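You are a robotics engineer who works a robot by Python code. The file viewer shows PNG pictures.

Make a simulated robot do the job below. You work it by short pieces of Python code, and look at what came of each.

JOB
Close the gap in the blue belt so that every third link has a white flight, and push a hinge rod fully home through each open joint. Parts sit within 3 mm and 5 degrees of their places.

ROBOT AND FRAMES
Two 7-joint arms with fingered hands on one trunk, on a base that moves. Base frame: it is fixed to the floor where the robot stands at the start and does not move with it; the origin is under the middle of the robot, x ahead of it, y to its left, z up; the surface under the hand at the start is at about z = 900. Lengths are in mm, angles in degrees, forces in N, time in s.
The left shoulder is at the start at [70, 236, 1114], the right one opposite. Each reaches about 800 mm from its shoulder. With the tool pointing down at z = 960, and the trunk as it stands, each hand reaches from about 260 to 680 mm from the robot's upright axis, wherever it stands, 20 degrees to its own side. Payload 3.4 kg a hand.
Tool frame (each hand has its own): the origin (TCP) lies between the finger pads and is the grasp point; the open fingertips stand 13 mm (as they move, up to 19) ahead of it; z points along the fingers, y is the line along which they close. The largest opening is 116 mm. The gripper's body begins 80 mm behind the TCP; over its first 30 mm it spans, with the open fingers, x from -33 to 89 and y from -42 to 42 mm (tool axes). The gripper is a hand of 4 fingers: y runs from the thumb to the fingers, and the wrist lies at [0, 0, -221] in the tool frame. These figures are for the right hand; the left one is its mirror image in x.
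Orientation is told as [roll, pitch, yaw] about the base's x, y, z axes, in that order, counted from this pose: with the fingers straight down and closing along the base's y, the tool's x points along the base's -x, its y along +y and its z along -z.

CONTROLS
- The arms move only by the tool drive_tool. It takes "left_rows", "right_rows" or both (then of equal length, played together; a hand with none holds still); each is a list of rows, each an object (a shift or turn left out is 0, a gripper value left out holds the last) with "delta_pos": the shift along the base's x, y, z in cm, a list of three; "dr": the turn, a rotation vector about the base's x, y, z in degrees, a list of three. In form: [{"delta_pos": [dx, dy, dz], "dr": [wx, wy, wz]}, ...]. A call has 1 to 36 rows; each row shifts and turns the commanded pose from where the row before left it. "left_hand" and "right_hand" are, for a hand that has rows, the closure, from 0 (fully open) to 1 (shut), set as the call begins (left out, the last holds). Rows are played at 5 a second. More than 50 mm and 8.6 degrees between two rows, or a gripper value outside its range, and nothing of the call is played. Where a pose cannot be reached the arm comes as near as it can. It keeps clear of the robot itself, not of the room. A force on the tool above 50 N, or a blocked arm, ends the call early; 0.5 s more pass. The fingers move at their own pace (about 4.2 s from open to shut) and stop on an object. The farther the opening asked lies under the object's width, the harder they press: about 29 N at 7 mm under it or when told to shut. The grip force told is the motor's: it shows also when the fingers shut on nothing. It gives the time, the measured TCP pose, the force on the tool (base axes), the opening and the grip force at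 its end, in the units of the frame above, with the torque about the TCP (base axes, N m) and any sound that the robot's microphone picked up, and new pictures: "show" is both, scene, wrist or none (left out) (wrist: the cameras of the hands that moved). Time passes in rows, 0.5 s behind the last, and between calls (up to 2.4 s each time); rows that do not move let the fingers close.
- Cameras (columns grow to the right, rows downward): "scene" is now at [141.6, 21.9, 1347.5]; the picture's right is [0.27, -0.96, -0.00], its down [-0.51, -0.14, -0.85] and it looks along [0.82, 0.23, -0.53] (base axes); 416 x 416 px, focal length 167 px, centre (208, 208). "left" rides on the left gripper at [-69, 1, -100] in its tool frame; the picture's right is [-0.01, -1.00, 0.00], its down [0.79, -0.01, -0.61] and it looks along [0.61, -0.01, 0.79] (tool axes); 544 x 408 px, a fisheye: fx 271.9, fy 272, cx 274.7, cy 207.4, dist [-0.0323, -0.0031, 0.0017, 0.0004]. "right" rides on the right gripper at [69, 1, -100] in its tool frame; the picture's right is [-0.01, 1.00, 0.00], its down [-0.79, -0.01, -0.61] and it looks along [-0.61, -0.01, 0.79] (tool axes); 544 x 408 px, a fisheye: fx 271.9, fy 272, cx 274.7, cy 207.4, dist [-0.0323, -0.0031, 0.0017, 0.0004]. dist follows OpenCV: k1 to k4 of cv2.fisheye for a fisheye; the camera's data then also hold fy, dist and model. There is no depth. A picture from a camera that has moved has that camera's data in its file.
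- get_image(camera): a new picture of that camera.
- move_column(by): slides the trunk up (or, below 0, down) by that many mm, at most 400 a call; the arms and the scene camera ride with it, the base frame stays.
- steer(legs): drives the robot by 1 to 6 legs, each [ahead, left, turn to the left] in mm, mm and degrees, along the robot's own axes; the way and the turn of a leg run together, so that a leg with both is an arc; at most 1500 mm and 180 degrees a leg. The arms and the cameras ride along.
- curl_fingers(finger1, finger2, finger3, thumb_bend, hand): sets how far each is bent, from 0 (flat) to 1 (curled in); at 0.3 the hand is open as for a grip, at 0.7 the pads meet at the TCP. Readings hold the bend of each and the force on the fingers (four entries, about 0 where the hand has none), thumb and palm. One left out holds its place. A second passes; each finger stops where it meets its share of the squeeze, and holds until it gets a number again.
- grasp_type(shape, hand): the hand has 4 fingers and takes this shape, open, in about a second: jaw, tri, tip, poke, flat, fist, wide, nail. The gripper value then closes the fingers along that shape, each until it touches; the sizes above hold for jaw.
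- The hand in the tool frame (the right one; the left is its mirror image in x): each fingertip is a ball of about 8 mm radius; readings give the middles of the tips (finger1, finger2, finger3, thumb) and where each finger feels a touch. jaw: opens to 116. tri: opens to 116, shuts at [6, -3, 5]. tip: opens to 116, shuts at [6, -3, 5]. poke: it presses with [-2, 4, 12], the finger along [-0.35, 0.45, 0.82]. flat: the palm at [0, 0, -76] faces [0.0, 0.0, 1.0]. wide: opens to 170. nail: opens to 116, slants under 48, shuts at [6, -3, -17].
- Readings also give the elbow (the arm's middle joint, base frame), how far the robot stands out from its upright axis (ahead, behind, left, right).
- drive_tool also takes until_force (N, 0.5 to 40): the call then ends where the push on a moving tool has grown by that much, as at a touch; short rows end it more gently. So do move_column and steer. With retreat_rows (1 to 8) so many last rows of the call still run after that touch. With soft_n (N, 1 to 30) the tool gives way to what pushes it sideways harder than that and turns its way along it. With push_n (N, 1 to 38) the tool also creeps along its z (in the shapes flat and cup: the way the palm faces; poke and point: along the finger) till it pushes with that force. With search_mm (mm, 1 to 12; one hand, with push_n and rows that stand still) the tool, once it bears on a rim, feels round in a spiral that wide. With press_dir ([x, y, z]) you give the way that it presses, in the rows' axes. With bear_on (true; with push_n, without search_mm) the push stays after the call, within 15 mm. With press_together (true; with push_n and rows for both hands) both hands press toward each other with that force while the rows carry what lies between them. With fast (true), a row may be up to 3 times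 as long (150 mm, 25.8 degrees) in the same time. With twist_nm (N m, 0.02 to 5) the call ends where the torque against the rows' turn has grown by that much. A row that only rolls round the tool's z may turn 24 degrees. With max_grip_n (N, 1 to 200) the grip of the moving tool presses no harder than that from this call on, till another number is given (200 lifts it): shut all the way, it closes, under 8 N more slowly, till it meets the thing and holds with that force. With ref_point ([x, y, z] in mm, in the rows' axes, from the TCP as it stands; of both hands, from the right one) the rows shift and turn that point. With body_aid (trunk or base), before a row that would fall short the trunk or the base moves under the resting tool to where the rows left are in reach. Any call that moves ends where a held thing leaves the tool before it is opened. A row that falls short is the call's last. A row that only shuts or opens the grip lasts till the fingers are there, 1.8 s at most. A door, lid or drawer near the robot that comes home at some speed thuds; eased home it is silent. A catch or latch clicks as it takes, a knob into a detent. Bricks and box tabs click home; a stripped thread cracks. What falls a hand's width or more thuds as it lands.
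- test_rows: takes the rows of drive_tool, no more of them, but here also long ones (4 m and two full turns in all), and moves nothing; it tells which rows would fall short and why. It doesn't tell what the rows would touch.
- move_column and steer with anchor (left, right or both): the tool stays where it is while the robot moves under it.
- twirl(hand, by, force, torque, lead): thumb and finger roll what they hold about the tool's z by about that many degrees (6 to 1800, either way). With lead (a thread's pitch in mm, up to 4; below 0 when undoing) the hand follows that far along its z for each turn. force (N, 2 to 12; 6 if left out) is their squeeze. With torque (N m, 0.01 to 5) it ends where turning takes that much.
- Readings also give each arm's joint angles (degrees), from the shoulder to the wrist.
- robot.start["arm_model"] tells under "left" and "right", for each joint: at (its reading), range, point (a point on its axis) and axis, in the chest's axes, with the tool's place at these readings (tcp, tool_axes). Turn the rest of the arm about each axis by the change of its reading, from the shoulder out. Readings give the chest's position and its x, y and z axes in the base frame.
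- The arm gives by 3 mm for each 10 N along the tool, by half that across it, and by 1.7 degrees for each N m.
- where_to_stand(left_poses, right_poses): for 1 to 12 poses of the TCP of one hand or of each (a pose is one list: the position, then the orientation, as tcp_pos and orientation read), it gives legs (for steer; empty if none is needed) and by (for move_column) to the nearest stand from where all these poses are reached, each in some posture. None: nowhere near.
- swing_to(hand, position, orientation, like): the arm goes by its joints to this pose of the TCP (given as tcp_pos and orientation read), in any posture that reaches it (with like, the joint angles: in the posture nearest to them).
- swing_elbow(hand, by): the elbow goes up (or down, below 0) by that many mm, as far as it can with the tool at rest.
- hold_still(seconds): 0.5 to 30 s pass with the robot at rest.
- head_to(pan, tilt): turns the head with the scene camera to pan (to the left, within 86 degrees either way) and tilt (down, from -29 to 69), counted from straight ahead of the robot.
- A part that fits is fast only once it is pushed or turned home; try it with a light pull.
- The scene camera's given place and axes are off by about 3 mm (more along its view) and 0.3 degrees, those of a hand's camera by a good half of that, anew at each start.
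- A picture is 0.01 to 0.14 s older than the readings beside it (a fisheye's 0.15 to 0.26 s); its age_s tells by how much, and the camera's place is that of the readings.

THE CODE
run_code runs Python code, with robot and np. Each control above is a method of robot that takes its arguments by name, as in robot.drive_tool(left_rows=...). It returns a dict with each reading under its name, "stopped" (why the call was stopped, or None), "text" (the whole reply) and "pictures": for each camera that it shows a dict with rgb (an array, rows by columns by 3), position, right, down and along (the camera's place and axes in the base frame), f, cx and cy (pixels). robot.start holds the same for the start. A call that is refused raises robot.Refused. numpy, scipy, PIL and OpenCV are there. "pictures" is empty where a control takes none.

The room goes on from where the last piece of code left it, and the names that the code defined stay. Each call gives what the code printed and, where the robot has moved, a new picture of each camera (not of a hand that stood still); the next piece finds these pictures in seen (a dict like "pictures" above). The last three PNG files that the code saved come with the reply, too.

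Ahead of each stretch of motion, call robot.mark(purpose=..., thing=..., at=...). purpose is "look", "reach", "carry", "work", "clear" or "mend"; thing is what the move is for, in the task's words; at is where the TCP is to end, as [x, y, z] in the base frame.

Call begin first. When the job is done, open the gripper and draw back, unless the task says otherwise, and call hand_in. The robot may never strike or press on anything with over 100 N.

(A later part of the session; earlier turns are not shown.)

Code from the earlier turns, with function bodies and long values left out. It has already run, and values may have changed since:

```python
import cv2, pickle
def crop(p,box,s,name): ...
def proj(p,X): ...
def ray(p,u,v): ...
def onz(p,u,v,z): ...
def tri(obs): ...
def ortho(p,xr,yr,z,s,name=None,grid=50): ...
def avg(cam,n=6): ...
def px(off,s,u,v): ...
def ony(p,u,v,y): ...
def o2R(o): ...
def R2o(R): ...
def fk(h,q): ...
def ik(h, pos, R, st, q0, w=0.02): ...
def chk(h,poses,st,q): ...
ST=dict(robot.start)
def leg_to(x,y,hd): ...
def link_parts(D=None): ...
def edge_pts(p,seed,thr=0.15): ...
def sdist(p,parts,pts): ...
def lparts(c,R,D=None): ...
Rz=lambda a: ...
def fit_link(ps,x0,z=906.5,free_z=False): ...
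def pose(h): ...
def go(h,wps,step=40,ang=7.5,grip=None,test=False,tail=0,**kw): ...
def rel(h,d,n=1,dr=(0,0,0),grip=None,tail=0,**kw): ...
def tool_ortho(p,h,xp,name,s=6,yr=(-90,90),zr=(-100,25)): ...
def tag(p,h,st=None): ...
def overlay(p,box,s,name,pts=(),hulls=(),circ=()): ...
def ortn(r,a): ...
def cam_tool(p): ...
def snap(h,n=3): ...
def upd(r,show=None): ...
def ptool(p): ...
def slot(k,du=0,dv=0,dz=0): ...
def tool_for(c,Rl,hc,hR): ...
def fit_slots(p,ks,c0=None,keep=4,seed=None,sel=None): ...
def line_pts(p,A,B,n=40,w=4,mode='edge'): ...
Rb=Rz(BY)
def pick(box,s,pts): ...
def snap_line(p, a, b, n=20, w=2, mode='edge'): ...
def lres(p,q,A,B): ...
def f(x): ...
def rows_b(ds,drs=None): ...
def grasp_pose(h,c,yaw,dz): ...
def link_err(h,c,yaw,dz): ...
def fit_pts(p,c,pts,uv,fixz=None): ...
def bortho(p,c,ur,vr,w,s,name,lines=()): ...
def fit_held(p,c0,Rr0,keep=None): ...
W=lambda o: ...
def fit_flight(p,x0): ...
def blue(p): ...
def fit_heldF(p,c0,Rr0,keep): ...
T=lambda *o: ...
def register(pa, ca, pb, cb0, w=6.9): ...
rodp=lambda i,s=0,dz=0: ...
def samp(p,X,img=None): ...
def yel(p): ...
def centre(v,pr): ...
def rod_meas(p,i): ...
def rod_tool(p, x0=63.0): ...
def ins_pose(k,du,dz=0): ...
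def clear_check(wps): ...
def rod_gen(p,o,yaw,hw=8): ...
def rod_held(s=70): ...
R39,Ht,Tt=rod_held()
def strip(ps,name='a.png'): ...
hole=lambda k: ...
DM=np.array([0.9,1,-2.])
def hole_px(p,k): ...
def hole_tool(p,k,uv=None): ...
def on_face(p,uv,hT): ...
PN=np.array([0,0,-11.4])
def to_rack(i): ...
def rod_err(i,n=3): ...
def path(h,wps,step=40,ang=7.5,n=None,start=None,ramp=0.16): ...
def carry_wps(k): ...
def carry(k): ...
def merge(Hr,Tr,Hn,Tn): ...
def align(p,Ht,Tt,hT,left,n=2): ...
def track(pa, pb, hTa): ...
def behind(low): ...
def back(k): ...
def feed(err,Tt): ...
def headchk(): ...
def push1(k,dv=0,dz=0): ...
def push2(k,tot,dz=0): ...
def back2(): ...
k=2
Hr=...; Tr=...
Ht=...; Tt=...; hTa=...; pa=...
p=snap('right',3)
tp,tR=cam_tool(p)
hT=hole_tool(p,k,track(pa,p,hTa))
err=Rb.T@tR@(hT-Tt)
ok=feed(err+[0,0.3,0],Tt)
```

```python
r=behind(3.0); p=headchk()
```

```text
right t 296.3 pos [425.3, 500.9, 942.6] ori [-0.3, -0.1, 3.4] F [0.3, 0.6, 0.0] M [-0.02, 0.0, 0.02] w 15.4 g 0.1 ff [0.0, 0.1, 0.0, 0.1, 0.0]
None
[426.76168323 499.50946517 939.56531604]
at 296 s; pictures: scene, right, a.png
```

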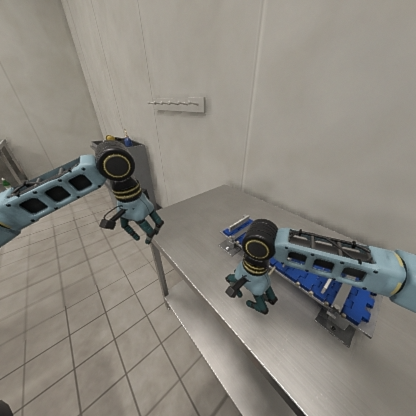

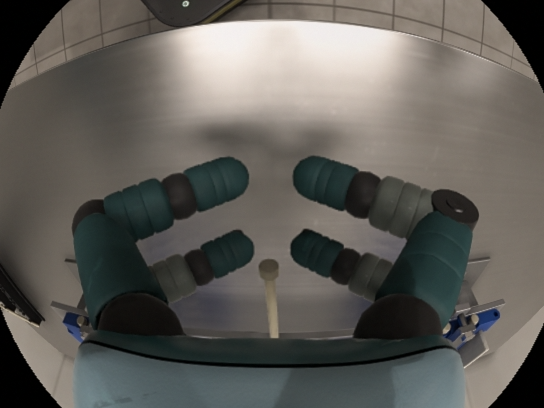

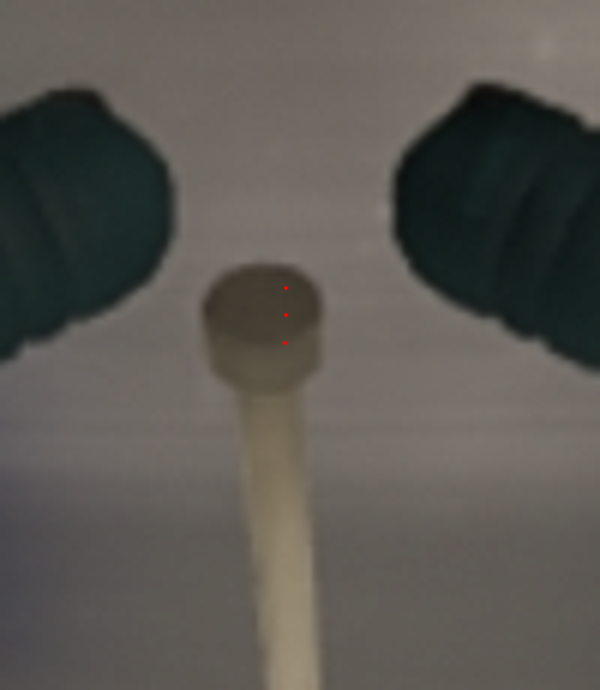

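```python
r=rel('right',Rb@[0,-1.4,0],n=3,grip=1.0)
def push1(k,dv=0,dz=0):
    p0,Rr=pose('right'); robot.mark(purpose='work',thing='hinge rod',at=(p0+Rb@[110,0,0]).round().tolist())
    r=upd(robot.drive_tool(right_rows=rows_b([(4,0,0),(4.85,0,0)]+[(4.85,dv/8,dz/18)]*8+[(4.85,0,dz/18)]*10),until_force=10),['right']); print(r['stopped'])
    p=snap('right',2); tp,tR=cam_tool(p); print(Rb.T@(tp-hole(k)),Rb.T@(p['tp']-hole(k)))
    overlay(p,(205,215,345,330),6,'a.png',[proj(p,hole(k))],[]); return r
r=push1(2,1.7,0.5)
```

```text
right t 298.1 pos [425.2, 499.2, 940.0] ori [-0.3, 0.1, 3.6] F [0.2, -0.2, -0.3] M [0.0, -0.02, 0.03] w 0.0 g 3.0 ff [0.0, 0.1, 0.0, 0.0, 0.0]
right t 302.6 pos [519.1, 508.2, 942.1] ori [-0.4, 0.2, 3.5] F [-0.5, -0.1, -0.5] M [0.02, 0.04, 0.02] w 0.0 g 2.5 ff [0.0, 0.0, 0.1, 0.0, 0.0]
None
[-44.48486219  -4.89018384 -16.35754904] [-45.47682379  -1.83558003 -14.5       ]
at 303 s; pictures: scene, right, a.png
```

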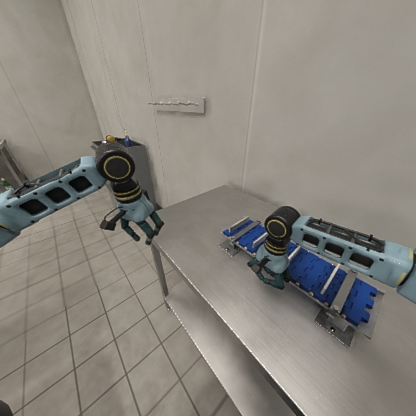

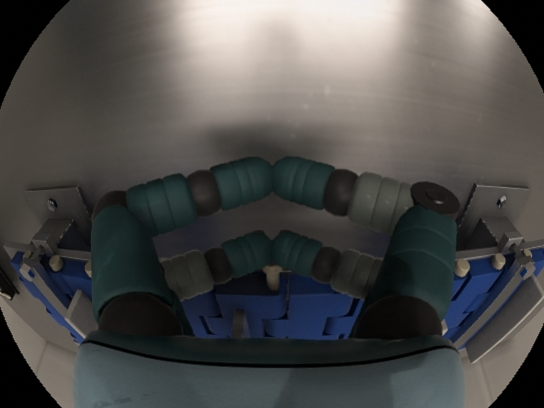

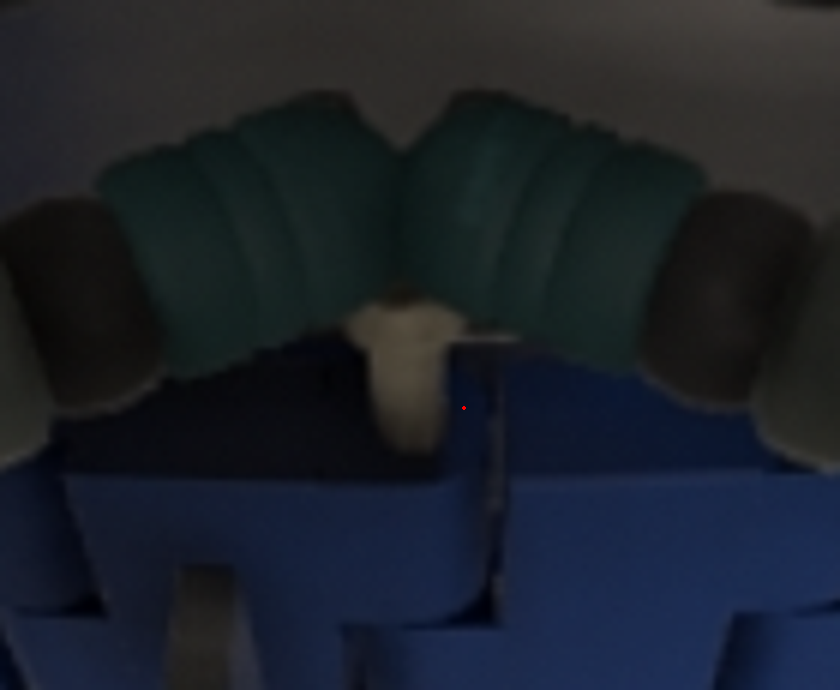

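```python
def push2(k,tot,dz=0,dv=0):
    r=upd(robot.drive_tool(right_rows=rows_b([((tot-10)/4,dv/4,dz/4)]*4+[(1,0,0)]*10+[(0,0,0)]*3),until_force=18),['right']); print(r['stopped']); print([l for l in r['text'].split('\n') if 'sound' in l or 'click' in l])
    p=snap('right',2); tp,tR=cam_tool(p); print(Rb.T@(tp-hole(k)),Rb.T@(p['tp']-hole(k)))
    overlay(p,(205,215,345,330),6,'a.png',[proj(p,hole(k))],[]); return r
r=push2(2,22.5,0.8,0.6)
```

```text
right t 306.1 pos [535.9, 510.7, 944.3] ori [-0.2, -0.2, 3.8] F [-16.6, -0.9, 2.1] M [0.02, -0.29, 0.03] w 0.0 g 3.2 ff [0.0, 9.7, 10.8, 0.0, 0.0]
   left_mean force : [-0.13, -0.32, -0.24]
   right_mean force : [-16.29, -0.3, 2.25]
   right_touch : [None, [-23.1, 4.5, -14.0], [-23.7, -3.0, -12.5], None]
None
[]
[-28.46441852  -2.98598824 -14.31772489] [-28.55299845  -0.39539394 -12.3       ]
at 306 s; pictures: scene, right, a.png
```

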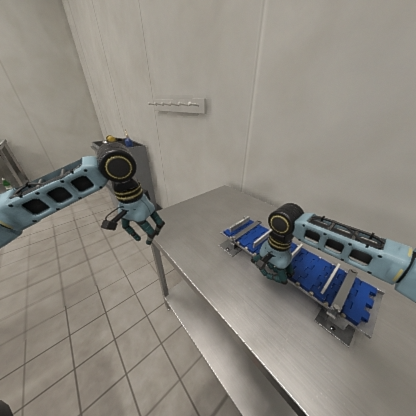

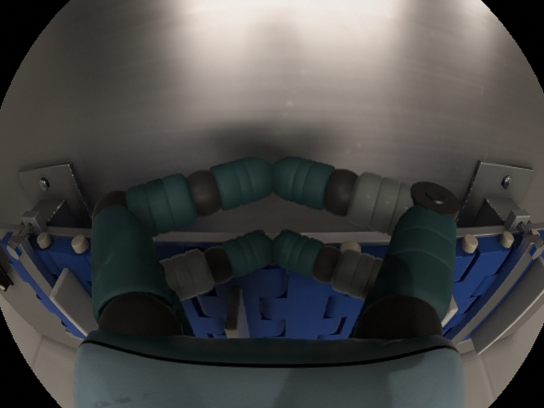

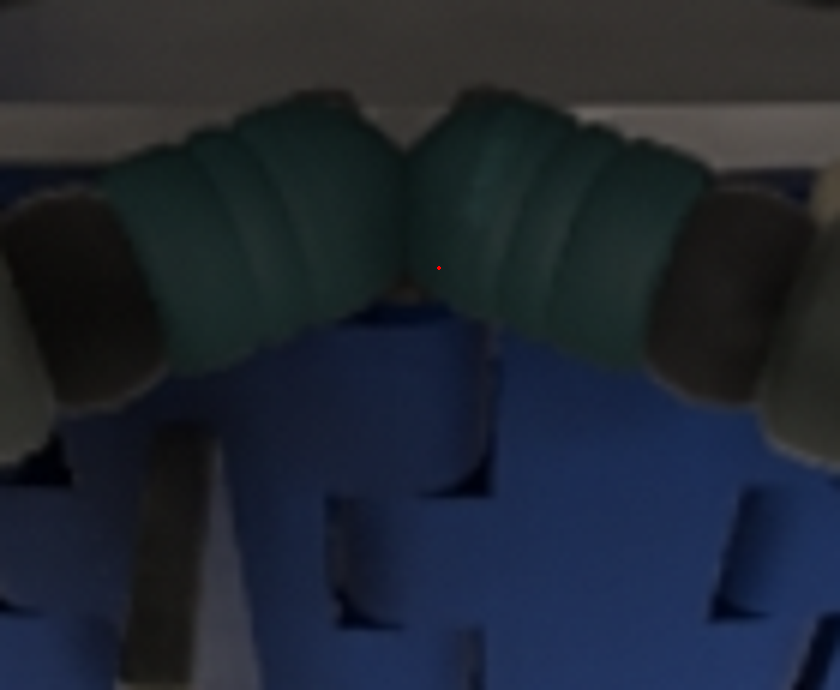

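```python
r=back2()
if not r['stopped']:
    pJ=snap('right',3)
    if to_rack(4):
        try:
            p,d,dr=rod_err(4)
        except Exception as e:
            print('fit failed',e); p=snap('right',3); d=np.array([0,0,-14.])
        tp,tR=cam_tool(p)
        overlay(p,(180,20,360,330),3,'a.png',[proj(p,tp+d+tR@(PN+[x,0,0])) for x in (68,30,0,-30,-87.5)],[])
    tp,tR=cam_tool(pJ); bortho(pJ, slot(2,0,0,7.5)-tR@DM,(-90,80),(-90,110),5,6,'b.png')
```

```text
right t 307.5 pos [521.1, 482.9, 992.9] ori [-0.1, 0.0, 3.5] F [-0.6, 0.4, -0.1] M [0.0, 0.03, 0.01] w 16.5 g 0.2 ff [0.0, 0.0, 0.0, 0.0, 0.0]
right t 311.8 pos [752.0, -13.4, 931.3] ori [-5.9, 0.5, 88.6] F [0.3, -0.2, 0.0] M [0.0, -0.01, 0.02] w 16.6 g 0.0 ff [0.1, 0.1, 0.0, 0.0, 0.1]
rod s0,s1 1.8 159.1 157.5 scale 0.9987 by spacing None yaw 88.42
rod in tool [71.01  3.91  0.65] [-84.48   3.27  -0.23] move [ -2.45  -3.03 -11.97] [ 0.35 -0.01 -0.2 ]
at 312 s; pictures: scene, right, left, a.png, b.png
```

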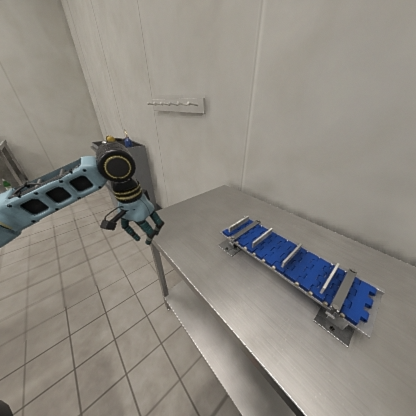

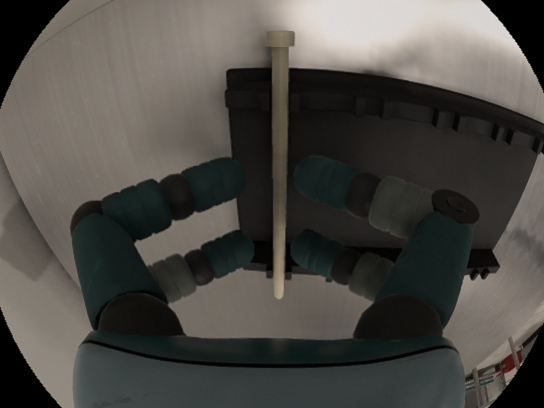

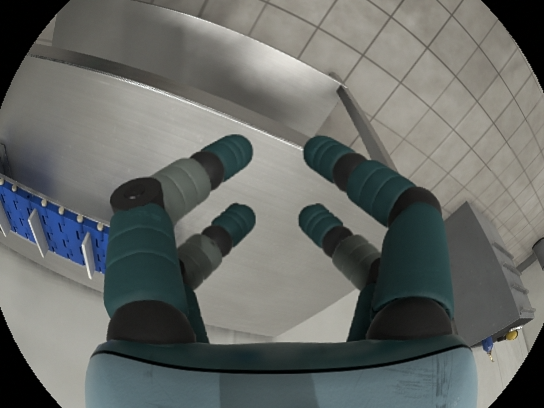

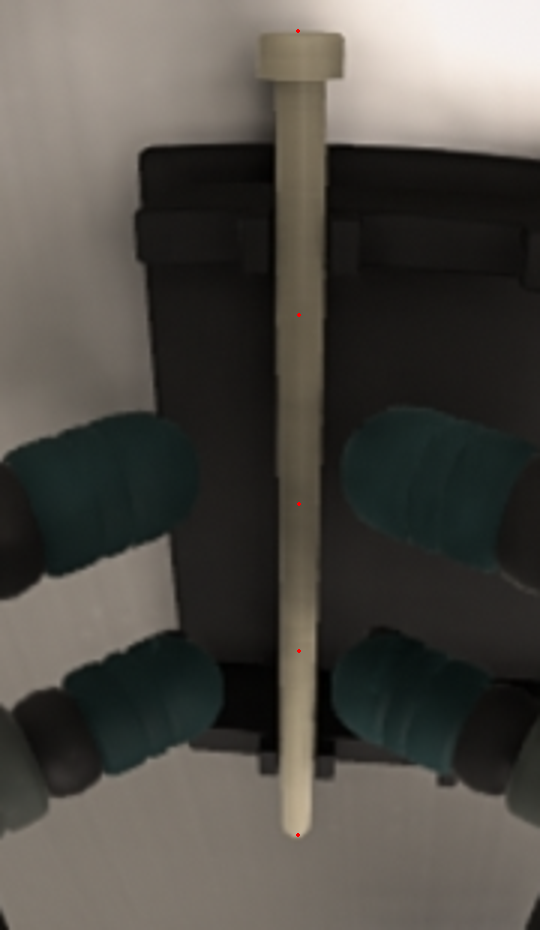

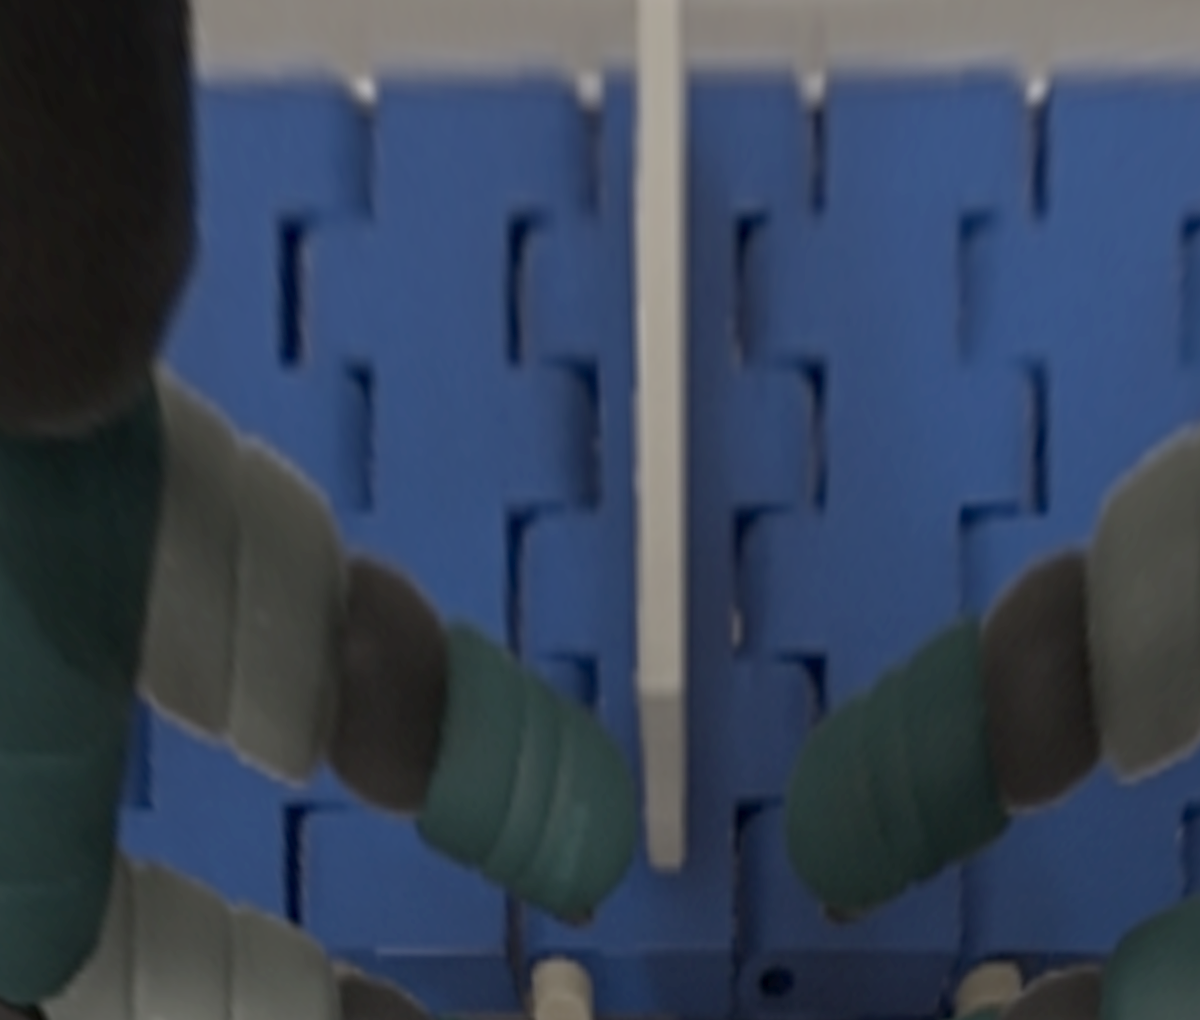

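```python
rows=[dict(delta_pos=[-0.11,-0.1,-0.33],dr=(dr/2).tolist())]*2+[dict(delta_pos=[0,0,-0.35])]*2+[{}]
r=upd(robot.drive_tool(right_rows=rows,until_force=5),['right']); print(r['stopped'])
p,d,dr=rod_err(4); tp,tR=cam_tool(p)
overlay(p,(180,20,360,330),3,'a.png',[proj(p,tp+tR@np.array([x,0,-12.5])) for x in (68.5,30,0,-30,-87)],[])
```

```text
right t 313.2 pos [750.1, -16.2, 919.8] ori [-6.2, 0.1, 88.6] F [0.5, 0.1, 0.0] M [0.0, 0.0, 0.0] w 16.6 g 0.0 ff [0.1, 0.1, 0.1, 0.0, 0.0]
None
rod s0,s1 -2.4 156.1 154.7 scale 0.9898 by spacing None yaw 88.29
rod in tool [ 7.021e+01  3.000e-02 -1.155e+01] [-85.29  -0.65 -11.7 ] move [ 0.19 -2.22  0.25] [ 0.08 -0.   -0.24]
at 313 s; pictures: scene, right, a.png
```

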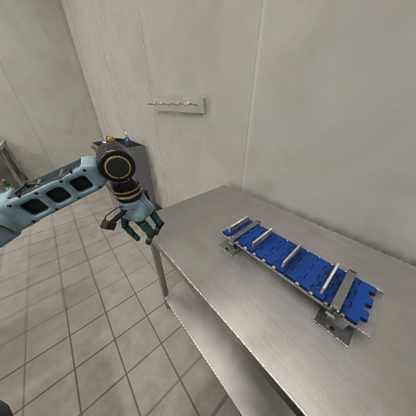

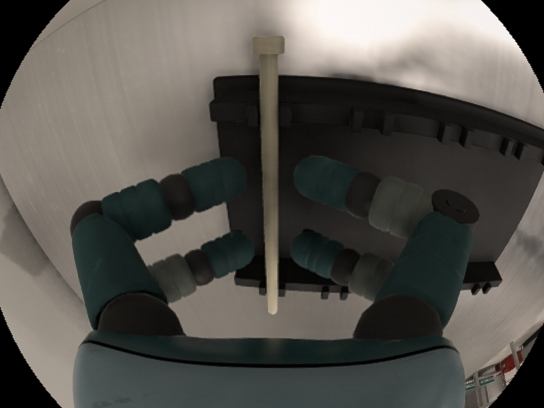

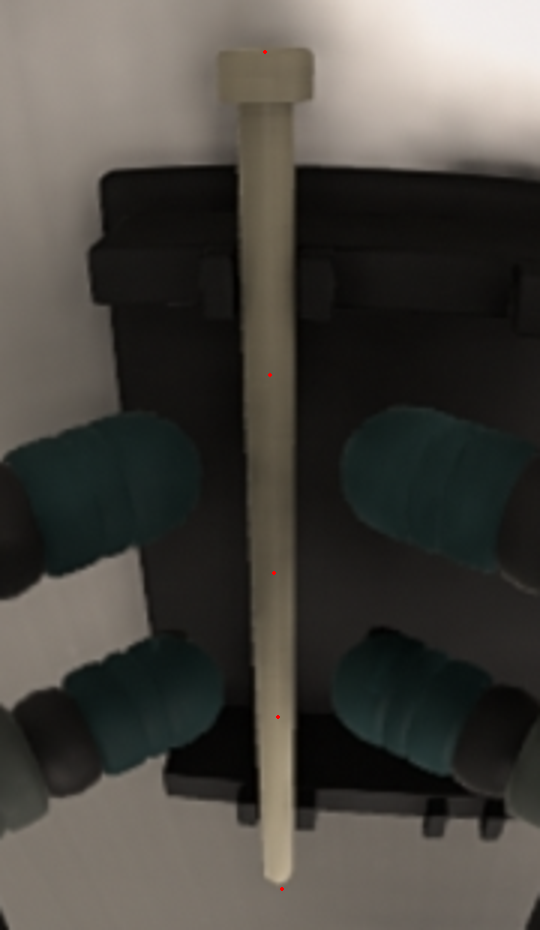

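```python
k=1
r=upd(robot.drive_tool(right_rows=[dict(delta_pos=[0,0,-0.08])]+[{}]*8,right_hand=1.0,max_grip_n=12),['right'])
if min(np.array(ST['right_finger forces'])[[0,1,2,4]])>4:
    robot.mark(purpose='carry',thing='hinge rod',at=(hole(k)+Rb@[-98,0,-12.5]).round().tolist())
    r=rel('right',[0,0,5],n=2,tail=1); p2,Hr,Tr=rod_held(69)
    if min(np.array(ST['right_finger forces'])[[0,1,2,4]])>5 and abs(Hr[0]-70)<3 and abs(Tr[2]+13)<2:
        TIP=Tr+[-0.7,0,0.7]
        if carry(k):
            p,Hn,Tn=rod_held(70); Ht=np.array([0.5*(Hr[0]+Hn[0]),Hn[1],0.3*Hr[2]+0.7*Hn[2]]); Tt=np.array([0.5*(Tr[0]+Tn[0]),Tn[1],0.3*Tr[2]+0.7*Tn[2]]); hT=hole_tool(p,k); pa,hTa=p,hT
            tp,tR=cam_tool(p); print('err',Rb.T@tR@(hT-Tt),Ht,Tt)
            overlay(p,(175,275,375,345),7,'a.png',[proj(p,tp+tR@hT),proj(p,tp+tR@Tt)],[])
```

```text
right t 316.0 pos [749.7, -16.7, 919.4] ori [-6.2, 0.1, 88.5] F [-0.4, 0.5, 0.7] M [0.01, 0.05, -0.02] w 0.0 g 12.5 ff [7.3, 8.2, 9.0, 0.1, 6.8]
   left_mean force : [-0.08, 0.11, 0.11]
   right_mean force : [0.23, 0.07, 0.92]
   right_touch : [[19.1, 3.6, -11.4], [-18.0, 2.2, -11.4], [-18.6, -2.8, -9.5], [18.4, -3.6, -11.2]]
right t 316.8 pos [750.8, -15.6, 924.3] ori [-6.3, 0.1, 88.6] F [0.2, 0.2, -0.3] M [-0.03, -0.01, 0.02] w 0.0 g 11.9 ff [7.1, 8.1, 8.0, 0.0, 7.1]
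   right_touch : [[18.8, 1.7, -10.9], [-17.6, 2.8, -10.6], [-19.3, -3.8, -9.6], [18.8, -2.6, -11.4]]
rod in tool [ 70.    -0.18 -12.35] [-85.5   -0.24 -12.36] world z 935.8
right t 322.9 pos [469.7, 466.2, 944.8] ori [0.1, -0.3, 3.2] F [0.4, 0.6, -0.7] M [0.0, 0.01, 0.0] w 0.0 g 12.0 ff [9.4, 8.1, 8.6, 0.0, 8.3]
   right_touch : [[19.2, 2.1, -12.4], [-18.4, 2.6, -12.1], [-18.6, -2.3, -12.8], [22.5, -2.0, -12.6]]
rod in tool [ 68.79   0.24 -11.95] [-86.71   0.32 -10.92] world z 954.5
hole px [274.71 322.29] range 190.1 miss [-0.4   0.9  -0.78]
err [11.31650676  0.35477205  0.57686449] [ 69.39392846   0.23860925 -12.0695025 ] [-86.10435985   0.32326416 -11.34986953]
at 323 s; pictures: scene, right, a.png
```

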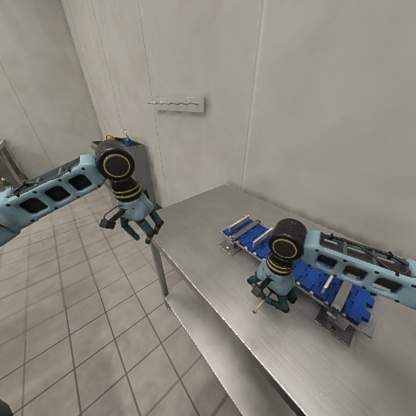

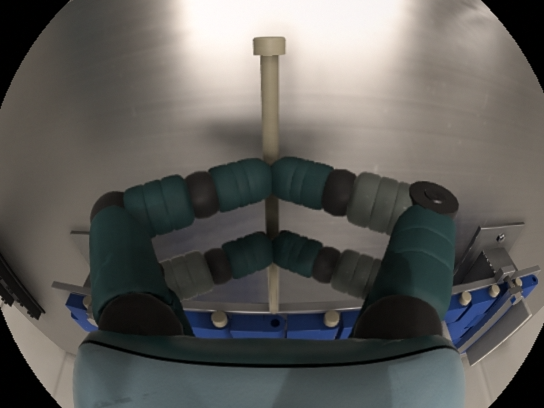

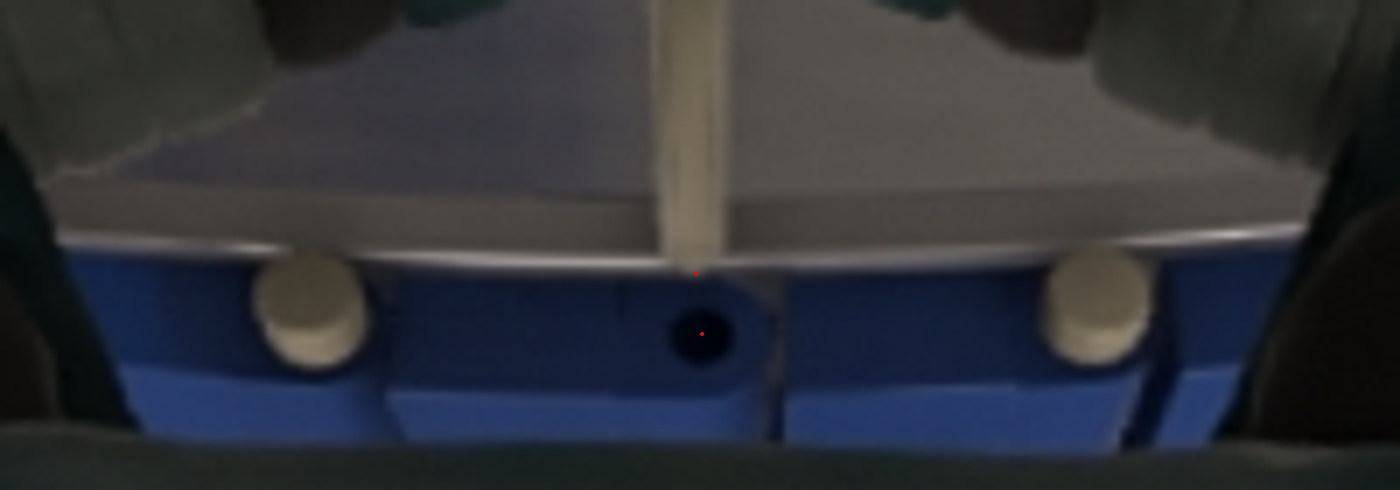

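```python
align(p,Ht,Tt,hT,4)
p=snap('right',3); tp,tR=cam_tool(p); hT=hole_tool(p,k,track(pa,p,hTa)); err=Rb.T@tR@(hT-Tt); print(err)
overlay(p,(225,280,325,340),8,'a.png',[proj(p,tp+tR@hT),proj(p,tp+tR@Tt)],[])
```

```text
right t 323.8 pos [476.9, 466.3, 945.6] ori [0.3, 0.1, 3.8] F [-0.2, 0.1, 0.7] M [-0.03, 0.02, 0.01] w 0.0 g 12.2 ff [9.4, 8.0, 8.6, 0.0, 8.4]
   right_touch : [[19.4, 1.6, -11.7], [-19.4, 1.5, -12.6], [-18.4, -2.0, -12.1], [21.7, -2.3, -12.7]]
hole px [275.17 316.94] range 183.5 miss [-0.5  -0.21 -0.87]
[3.79792547 0.80642534 0.37398223]
at 324 s; pictures: scene, right, a.png
```

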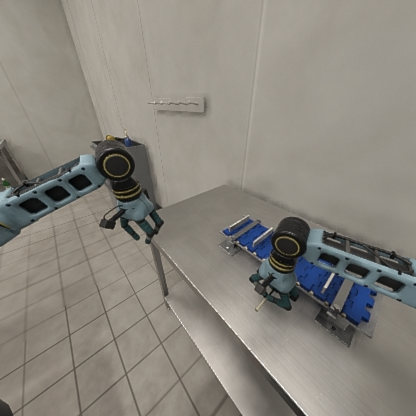

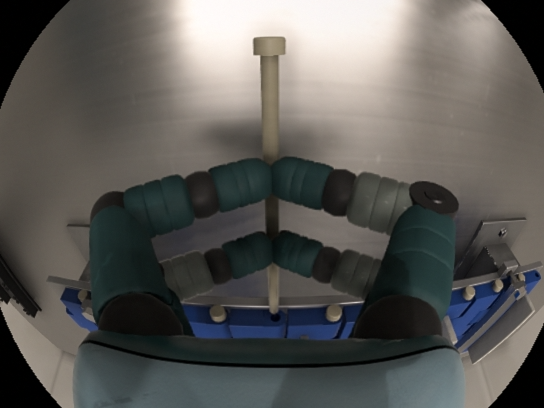

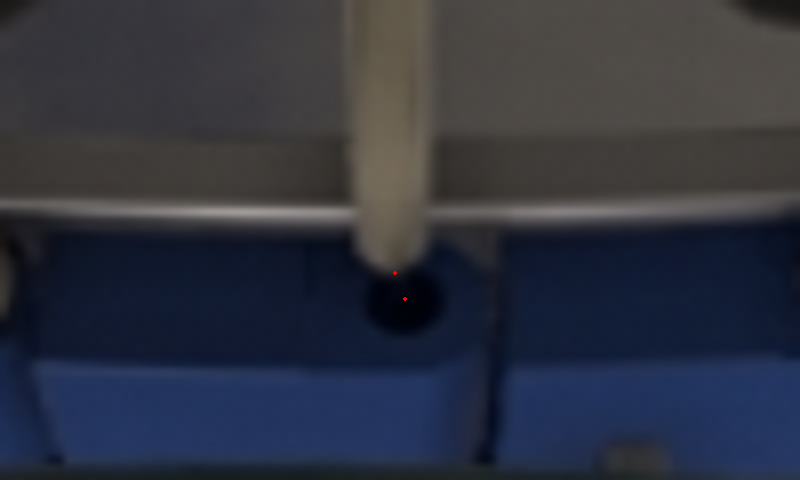

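```python
ok=feed(err+[0,0.3,0],Tt); print(ok)
```

```text
right t 326.0 pos [492.6, 468.8, 947.2] ori [0.3, 0.1, 3.8] F [-0.2, 0.6, 0.0] M [-0.03, 0.01, -0.01] w 0.0 g 9.0 ff [0.1, 0.0, 0.1, 0.1, 0.0]
None
right t 328.6 pos [527.4, 470.1, 945.7] ori [0.3, 0.1, 3.8] F [-0.1, -0.2, -0.5] M [-0.02, -0.03, -0.01] w 0.8 g 10.3 ff [0.0, 0.0, 0.0, 0.1, 0.0]
None
True
at 329 s; pictures: scene, right
```

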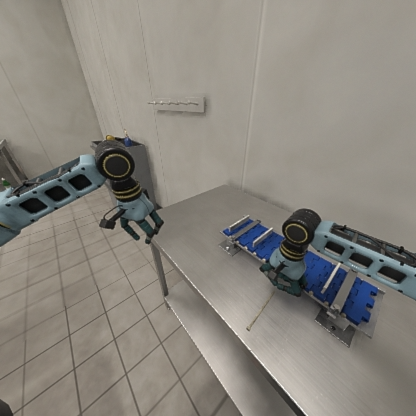

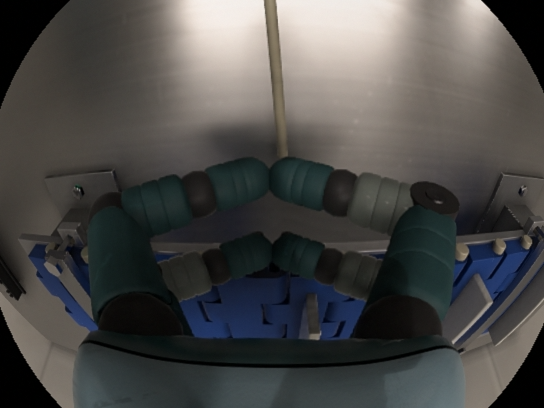

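```python
print(PN,DM)
p=snap('right',3); s=avg('scene',4); pl=snap('left',3)
crop(s,(225,265,325,355),9,'a.png')
from PIL import Image
Image.fromarray(np.uint8(pl['rgb'])).save('b.png'); Image.fromarray(np.uint8(p['rgb'])).save('c.png')
print(ST['text'])
```

```text
[  0.    0.  -11.4] [ 0.9  1.  -2. ]
time_s: 328.6
left_tcp_pos: [258.3, 759.2, 1089.2]
left_orientation: [0.0, 7.8, -149.4]
left_force: [0.7, 0.5, 0.0]
left_moment: [-0.01, -0.02, 0.01]
left_gripper_width: 22.5
left_grip_force: 0.2
left_shape: tip
left_bend: [0.63, 0.63, 0.63, 0.62]
left_finger forces: [0.1, 0.1, 0.1, 0.1, 0.0, 0.0]
left_fingertips: [[-19.2, 18.3, 4.8], [19.5, 18.3, 4.1], [19.2, -19.4, 4.5], [-18.0, -18.8, 3.6]]
left_joint angles: [100.7, 67.6, -77.5, 110.4, 97.0, -103.1, -52.4]
left_elbow: [-53.9, 754.9, 1204.6]
right_tcp_pos: [527.4, 470.1, 945.7]
right_orientation: [0.3, 0.1, 3.8]
right_force: [-0.1, -0.2, -0.5]
right_moment: [-0.02, -0.03, -0.01]
right_gripper_width: 0.8
right_grip_force: 10.3
right_shape: nail
right_bend: [0.77, 0.76, 0.76, 0.53]
right_finger forces: [0.0, 0.0, 0.0, 0.1, 0.0, 0.0]
right_fingertips: [[18.6, 5.8, -18.7], [-18.8, 7.0, -19.6], [-19.7, -7.0, -19.2], [19.5, -7.2, -19.1]]
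right_joint angles: [87.6, 31.2, -87.7, 92.6, 87.8, -90.7, 4.4]
right_elbow: [540.5, 160.8, 1163.7]
right joints allow a turn about the tool's z of: [170.0, -170.0]
trunk travel left (down, up): [-683.0, 257.0]
robot x, y, heading: [68.3, 255.8, 36.8]
stands out: [552.0, 263.0, 547.0, 416.0]
chest position: [76.4, 256.7, 1173.3]
chest axes: [[0.8003, 0.5996, -0.0028], [-0.5996, 0.8003, -0.0008], [0.0018, 0.0023, 1.0]]
head pan, tilt: [15.7, 31.9]
at 329 s; pictures: a.png, b.png, c.png
```

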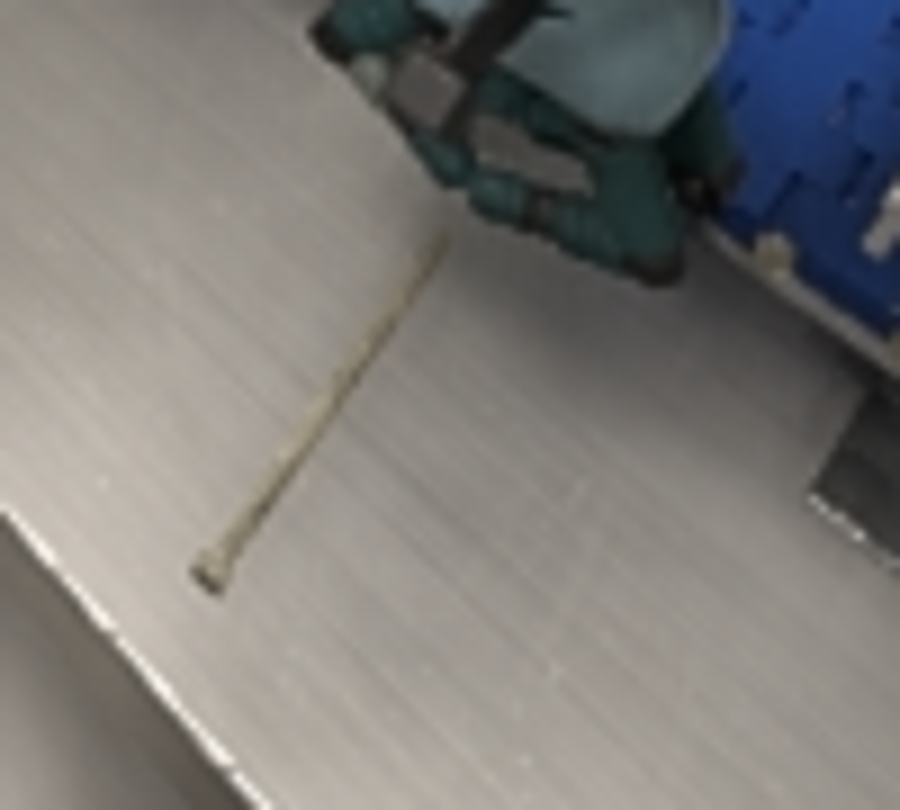

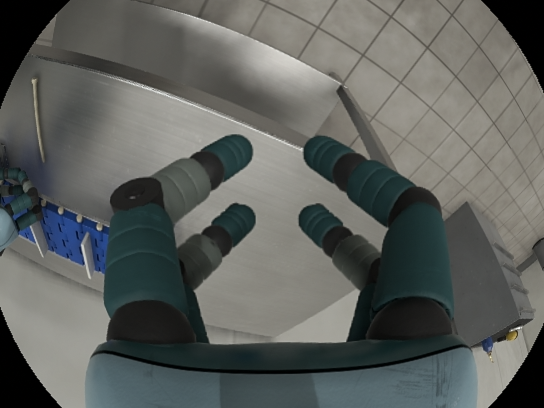

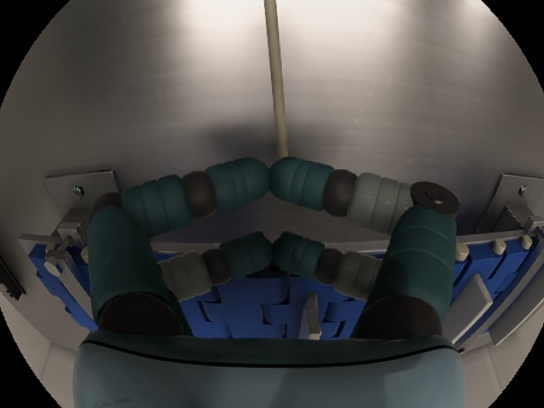

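```python
for z in (903,):
    print('scene head',onz(s,225+207/9-.5,265+582/9-.5,z+2).round(1),'tip',onz(s,225+443/9-.5,265+240/9-.5,z).round(1))
    print('left head',onz(pl,35,78,z+2).round(1),'tip',onz(pl,44,163,z).round(1))
    print('right',onz(p,270,0,z+1).round(1),onz(p,282.5,155,z).round(1))
import linecache
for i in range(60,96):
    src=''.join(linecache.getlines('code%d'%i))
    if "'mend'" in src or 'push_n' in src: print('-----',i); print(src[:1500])
```

```text
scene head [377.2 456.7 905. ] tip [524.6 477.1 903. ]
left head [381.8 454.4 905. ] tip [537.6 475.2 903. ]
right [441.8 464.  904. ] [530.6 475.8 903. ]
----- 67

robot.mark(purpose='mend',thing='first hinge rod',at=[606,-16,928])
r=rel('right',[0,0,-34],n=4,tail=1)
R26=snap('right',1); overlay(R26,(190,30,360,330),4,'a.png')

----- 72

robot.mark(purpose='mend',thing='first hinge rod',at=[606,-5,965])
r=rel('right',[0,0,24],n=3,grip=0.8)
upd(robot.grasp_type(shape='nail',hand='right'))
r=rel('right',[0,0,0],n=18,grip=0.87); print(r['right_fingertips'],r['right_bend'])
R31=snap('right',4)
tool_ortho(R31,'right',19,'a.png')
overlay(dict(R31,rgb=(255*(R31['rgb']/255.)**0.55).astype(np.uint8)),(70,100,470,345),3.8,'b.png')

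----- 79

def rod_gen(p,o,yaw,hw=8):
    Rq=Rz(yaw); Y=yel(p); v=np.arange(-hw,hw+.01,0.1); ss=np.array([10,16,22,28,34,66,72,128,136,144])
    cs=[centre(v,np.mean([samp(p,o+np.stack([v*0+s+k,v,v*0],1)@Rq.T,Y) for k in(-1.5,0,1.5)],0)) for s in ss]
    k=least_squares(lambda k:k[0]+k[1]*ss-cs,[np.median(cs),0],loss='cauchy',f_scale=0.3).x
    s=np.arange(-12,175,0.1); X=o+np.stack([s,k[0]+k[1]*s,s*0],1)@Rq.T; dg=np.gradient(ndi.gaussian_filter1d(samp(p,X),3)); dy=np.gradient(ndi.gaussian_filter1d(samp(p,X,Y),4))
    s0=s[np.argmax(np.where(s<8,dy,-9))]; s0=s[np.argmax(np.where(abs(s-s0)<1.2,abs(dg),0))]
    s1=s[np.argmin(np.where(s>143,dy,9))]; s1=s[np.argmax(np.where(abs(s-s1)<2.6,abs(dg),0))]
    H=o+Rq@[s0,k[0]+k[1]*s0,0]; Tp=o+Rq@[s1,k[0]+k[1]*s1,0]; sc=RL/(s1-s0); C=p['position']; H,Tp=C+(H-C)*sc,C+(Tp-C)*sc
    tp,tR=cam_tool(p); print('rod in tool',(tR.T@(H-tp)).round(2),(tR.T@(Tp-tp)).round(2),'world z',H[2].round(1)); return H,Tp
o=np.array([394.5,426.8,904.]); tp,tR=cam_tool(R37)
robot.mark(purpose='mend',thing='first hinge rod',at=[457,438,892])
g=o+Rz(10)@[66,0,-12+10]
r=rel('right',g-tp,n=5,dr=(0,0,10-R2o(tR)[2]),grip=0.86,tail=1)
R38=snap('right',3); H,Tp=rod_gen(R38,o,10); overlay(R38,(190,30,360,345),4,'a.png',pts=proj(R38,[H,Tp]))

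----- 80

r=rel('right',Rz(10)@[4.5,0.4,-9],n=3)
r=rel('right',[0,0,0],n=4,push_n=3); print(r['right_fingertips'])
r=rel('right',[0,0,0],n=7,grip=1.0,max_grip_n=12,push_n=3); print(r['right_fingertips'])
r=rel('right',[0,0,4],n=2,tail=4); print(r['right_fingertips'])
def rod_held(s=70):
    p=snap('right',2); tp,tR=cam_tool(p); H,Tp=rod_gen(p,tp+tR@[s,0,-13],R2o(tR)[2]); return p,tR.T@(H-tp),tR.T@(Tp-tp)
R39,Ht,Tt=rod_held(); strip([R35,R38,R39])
at 329 s; pictures: none, as the robot has not moved
```

```python
o=np.array([380.5,455.5,904.]); YW=7.6
g=o+Rz(YW)@[68,0,-12+11]
robot.mark(purpose='mend',thing='last hinge rod',at=(g-[0,0,11]).round().tolist())
p0,Rr=pose('right')
wps=[(p0+Rb@[-35,0,0],Rr),(g+[12,0,24],o2R([0,0,YW-1])),(g,o2R([0,0,YW]))]
t=robot.test_rows(right_rows=path('right',wps+[(g-[0,0,14],o2R([0,0,YW]))],18,5))['text']; print(t)
if t.startswith('every'):
    r=go('right',wps,step=16,grip=0.86,tail=1)
    p=snap('right',3); H,Tp=rod_gen(p,o,YW); overlay(p,(190,20,360,345),3,'a.png',pts=proj(p,[H,Tp]))
```

```text
every row is in reach
right fingertips at the last pose, as now bent (base frame): [[429.0, 469.0, 909.0], [467.0, 475.0, 910.0], [469.0, 461.0, 909.0], [431.0, 456.0, 909.0]]
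right t 330.5 pos [450.0, 465.3, 903.8] ori [-0.1, -0.2, 7.4] F [0.1, -0.2, 0.8] M [-0.01, -0.01, -0.01] w 17.2 g 0.0 ff [0.0, 0.0, 0.1, 0.0, 0.1]
rod in tool [72.33  0.24 -1.15] [-83.16   1.66  -0.28] world z 902.2
at 330 s; pictures: scene, right, a.png
```

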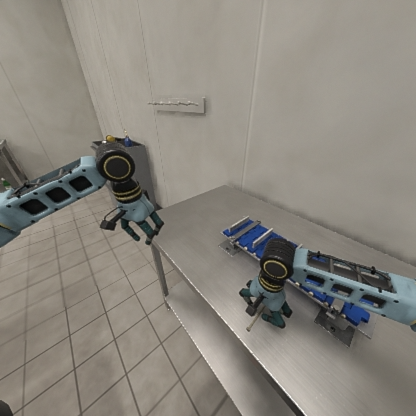

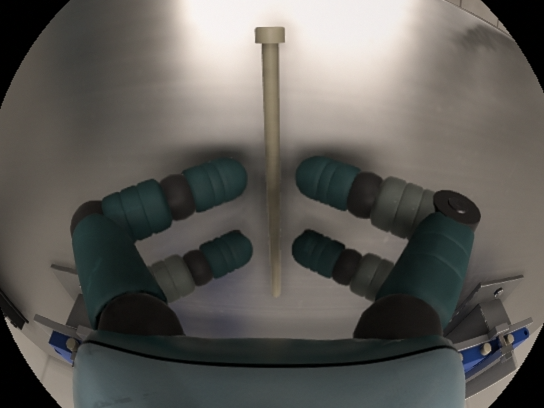

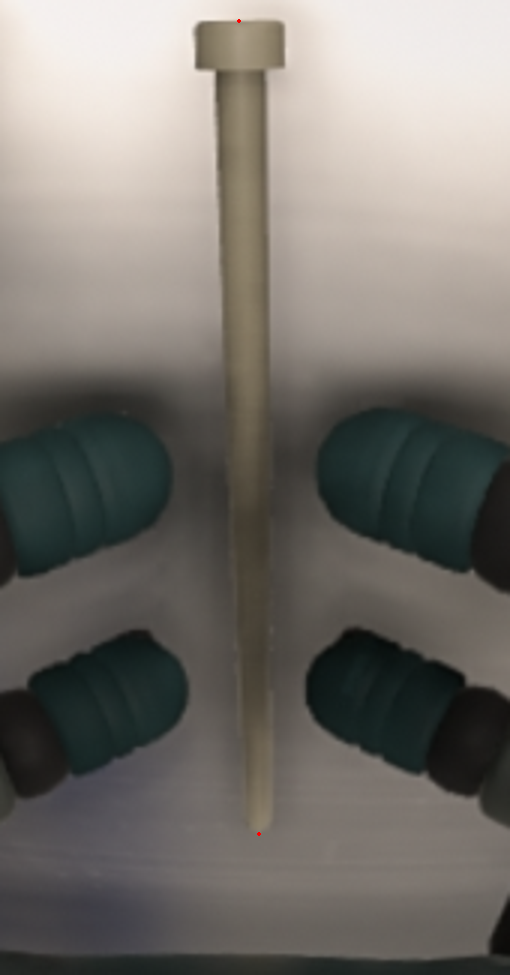

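```python
r=rel('right',Rz(YW)@[-3.5,0.8,-8.5],n=3,dr=(0,0,0.5),until_force=6); print(r['stopped'])
r=rel('right',[0,0,0],n=4,push_n=3); print(r['right_fingertips'])
r=rel('right',[0,0,0],n=7,grip=1.0,max_grip_n=12,push_n=3); print(r['right_fingertips'])
r=rel('right',[0,0,6],n=2,tail=2); print(r['right_fingertips'],r['right_bend'])
p2,Hr,Tr=rod_held(69); overlay(p2,(190,20,360,345),3,'a.png')
```

```text
right t 331.5 pos [445.2, 465.7, 895.1] ori [-0.3, -0.2, 7.8] F [0.0, 1.0, 0.2] M [-0.03, 0.0, 0.01] w 17.0 g 0.1 ff [0.0, 0.1, 0.1, 0.0, 0.1]
None
right t 332.5 pos [446.0, 465.5, 891.4] ori [-0.2, -0.2, 7.8] F [-1.3, 0.1, 1.5] M [0.03, 0.03, -0.02] w 17.0 g 0.0 ff [0.8, 0.9, 0.0, 0.0, 0.0]
   left_mean force : [-0.09, 0.0, 0.11]
   right_mean force : [-0.02, -0.01, -0.13]
   right_touch : [[21.4, 14.6, -7.9], [-16.3, 13.6, -7.4], None, None]
[[19.6, 17.4, -18.6], [-18.7, 15.2, -16.9], [-17.9, -16.0, -17.3], [19.6, -16.1, -18.1]]
right t 335.0 pos [445.9, 465.6, 891.9] ori [-0.2, -0.2, 7.8] F [0.0, -0.4, 2.8] M [0.04, 0.0, 0.02] w 0.8 g 5.7 ff [1.5, 1.7, 1.4, 0.0, 1.8]
   left_mean force : [0.26, 0.03, -0.13]
   right_mean force : [0.03, -0.45, 3.6]
   right_touch : [[19.8, 1.9, -14.8], [-18.2, 2.5, -12.8], [-19.0, -1.8, -14.1], [18.9, -1.1, -13.6]]
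[[19.1, 7.1, -18.8], [-18.4, 6.4, -19.8], [-19.2, -7.3, -19.7], [19.5, -6.9, -19.0]]
right t 336.4 pos [445.8, 466.0, 896.6] ori [-0.3, -0.2, 7.8] F [0.3, 0.2, -0.6] M [-0.04, 0.04, 0.02] w 0.2 g 3.1 ff [0.0, 0.0, 0.0, 0.0, 0.0]
   left_mean force : [-0.15, -0.36, 0.09]
   right_mean force : [-0.12, -0.2, 0.21]
[[18.6, 6.3, -19.3], [-18.5, 5.6, -19.2], [-19.1, -6.4, -18.9], [19.2, -5.9, -18.9]] [0.77, 0.77, 0.77, 0.55]
rod in tool [67.78 -0.13 -7.72] [-87.72  -1.38  -7.08] world z 903.1
at 336 s; pictures: scene, right, a.png
```

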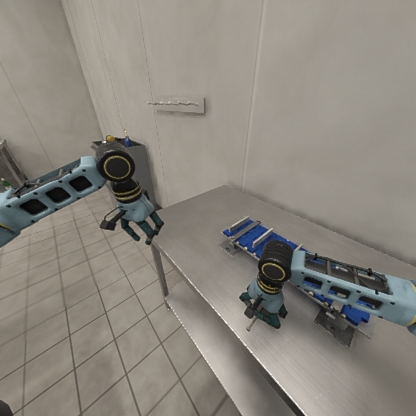

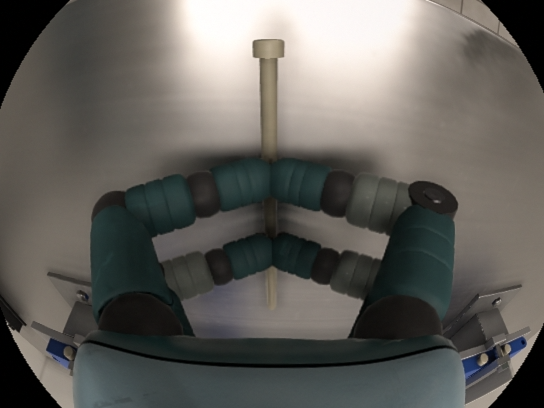

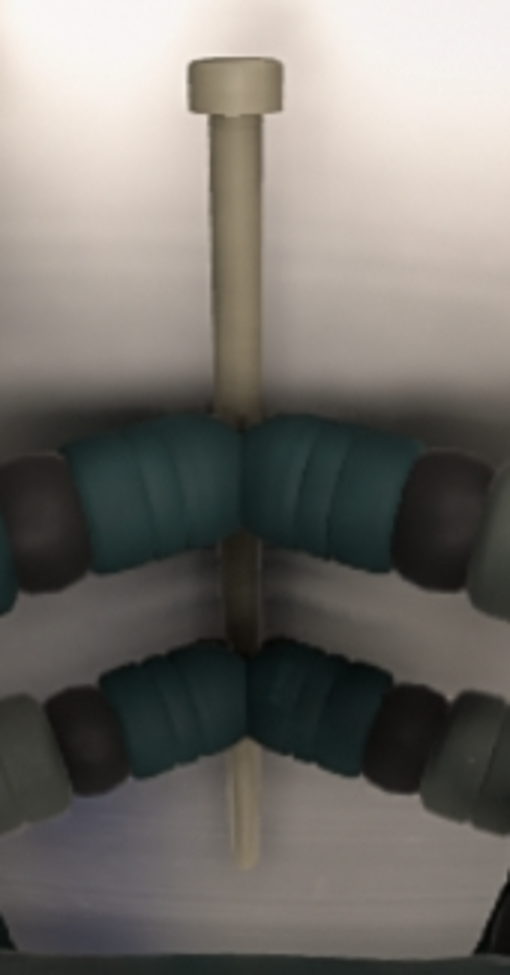

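```python
pn=snap('right',4)
ims=[]
for q in (R39,pa,pn):
    a=(255*(q['rgb'][135:295,195:355]/255.)**0.55).astype(np.uint8); ims.append(cv2.resize(a,None,fx=4,fy=4,interpolation=cv2.INTER_CUBIC))
Image.fromarray(np.hstack(ims)).save('a.png')
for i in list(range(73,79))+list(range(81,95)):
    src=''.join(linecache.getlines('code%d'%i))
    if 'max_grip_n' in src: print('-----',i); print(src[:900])
```

```text
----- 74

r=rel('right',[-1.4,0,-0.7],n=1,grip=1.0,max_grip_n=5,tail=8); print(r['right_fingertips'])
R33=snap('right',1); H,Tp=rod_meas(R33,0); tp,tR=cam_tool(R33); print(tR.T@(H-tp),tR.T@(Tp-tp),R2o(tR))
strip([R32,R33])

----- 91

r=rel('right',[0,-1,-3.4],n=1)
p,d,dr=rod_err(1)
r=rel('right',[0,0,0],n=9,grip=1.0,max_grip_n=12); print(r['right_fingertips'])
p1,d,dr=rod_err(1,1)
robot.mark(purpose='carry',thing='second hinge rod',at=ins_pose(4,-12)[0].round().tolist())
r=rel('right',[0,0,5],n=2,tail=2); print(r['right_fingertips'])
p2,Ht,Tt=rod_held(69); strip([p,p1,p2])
at 336 s; pictures: a.png
```

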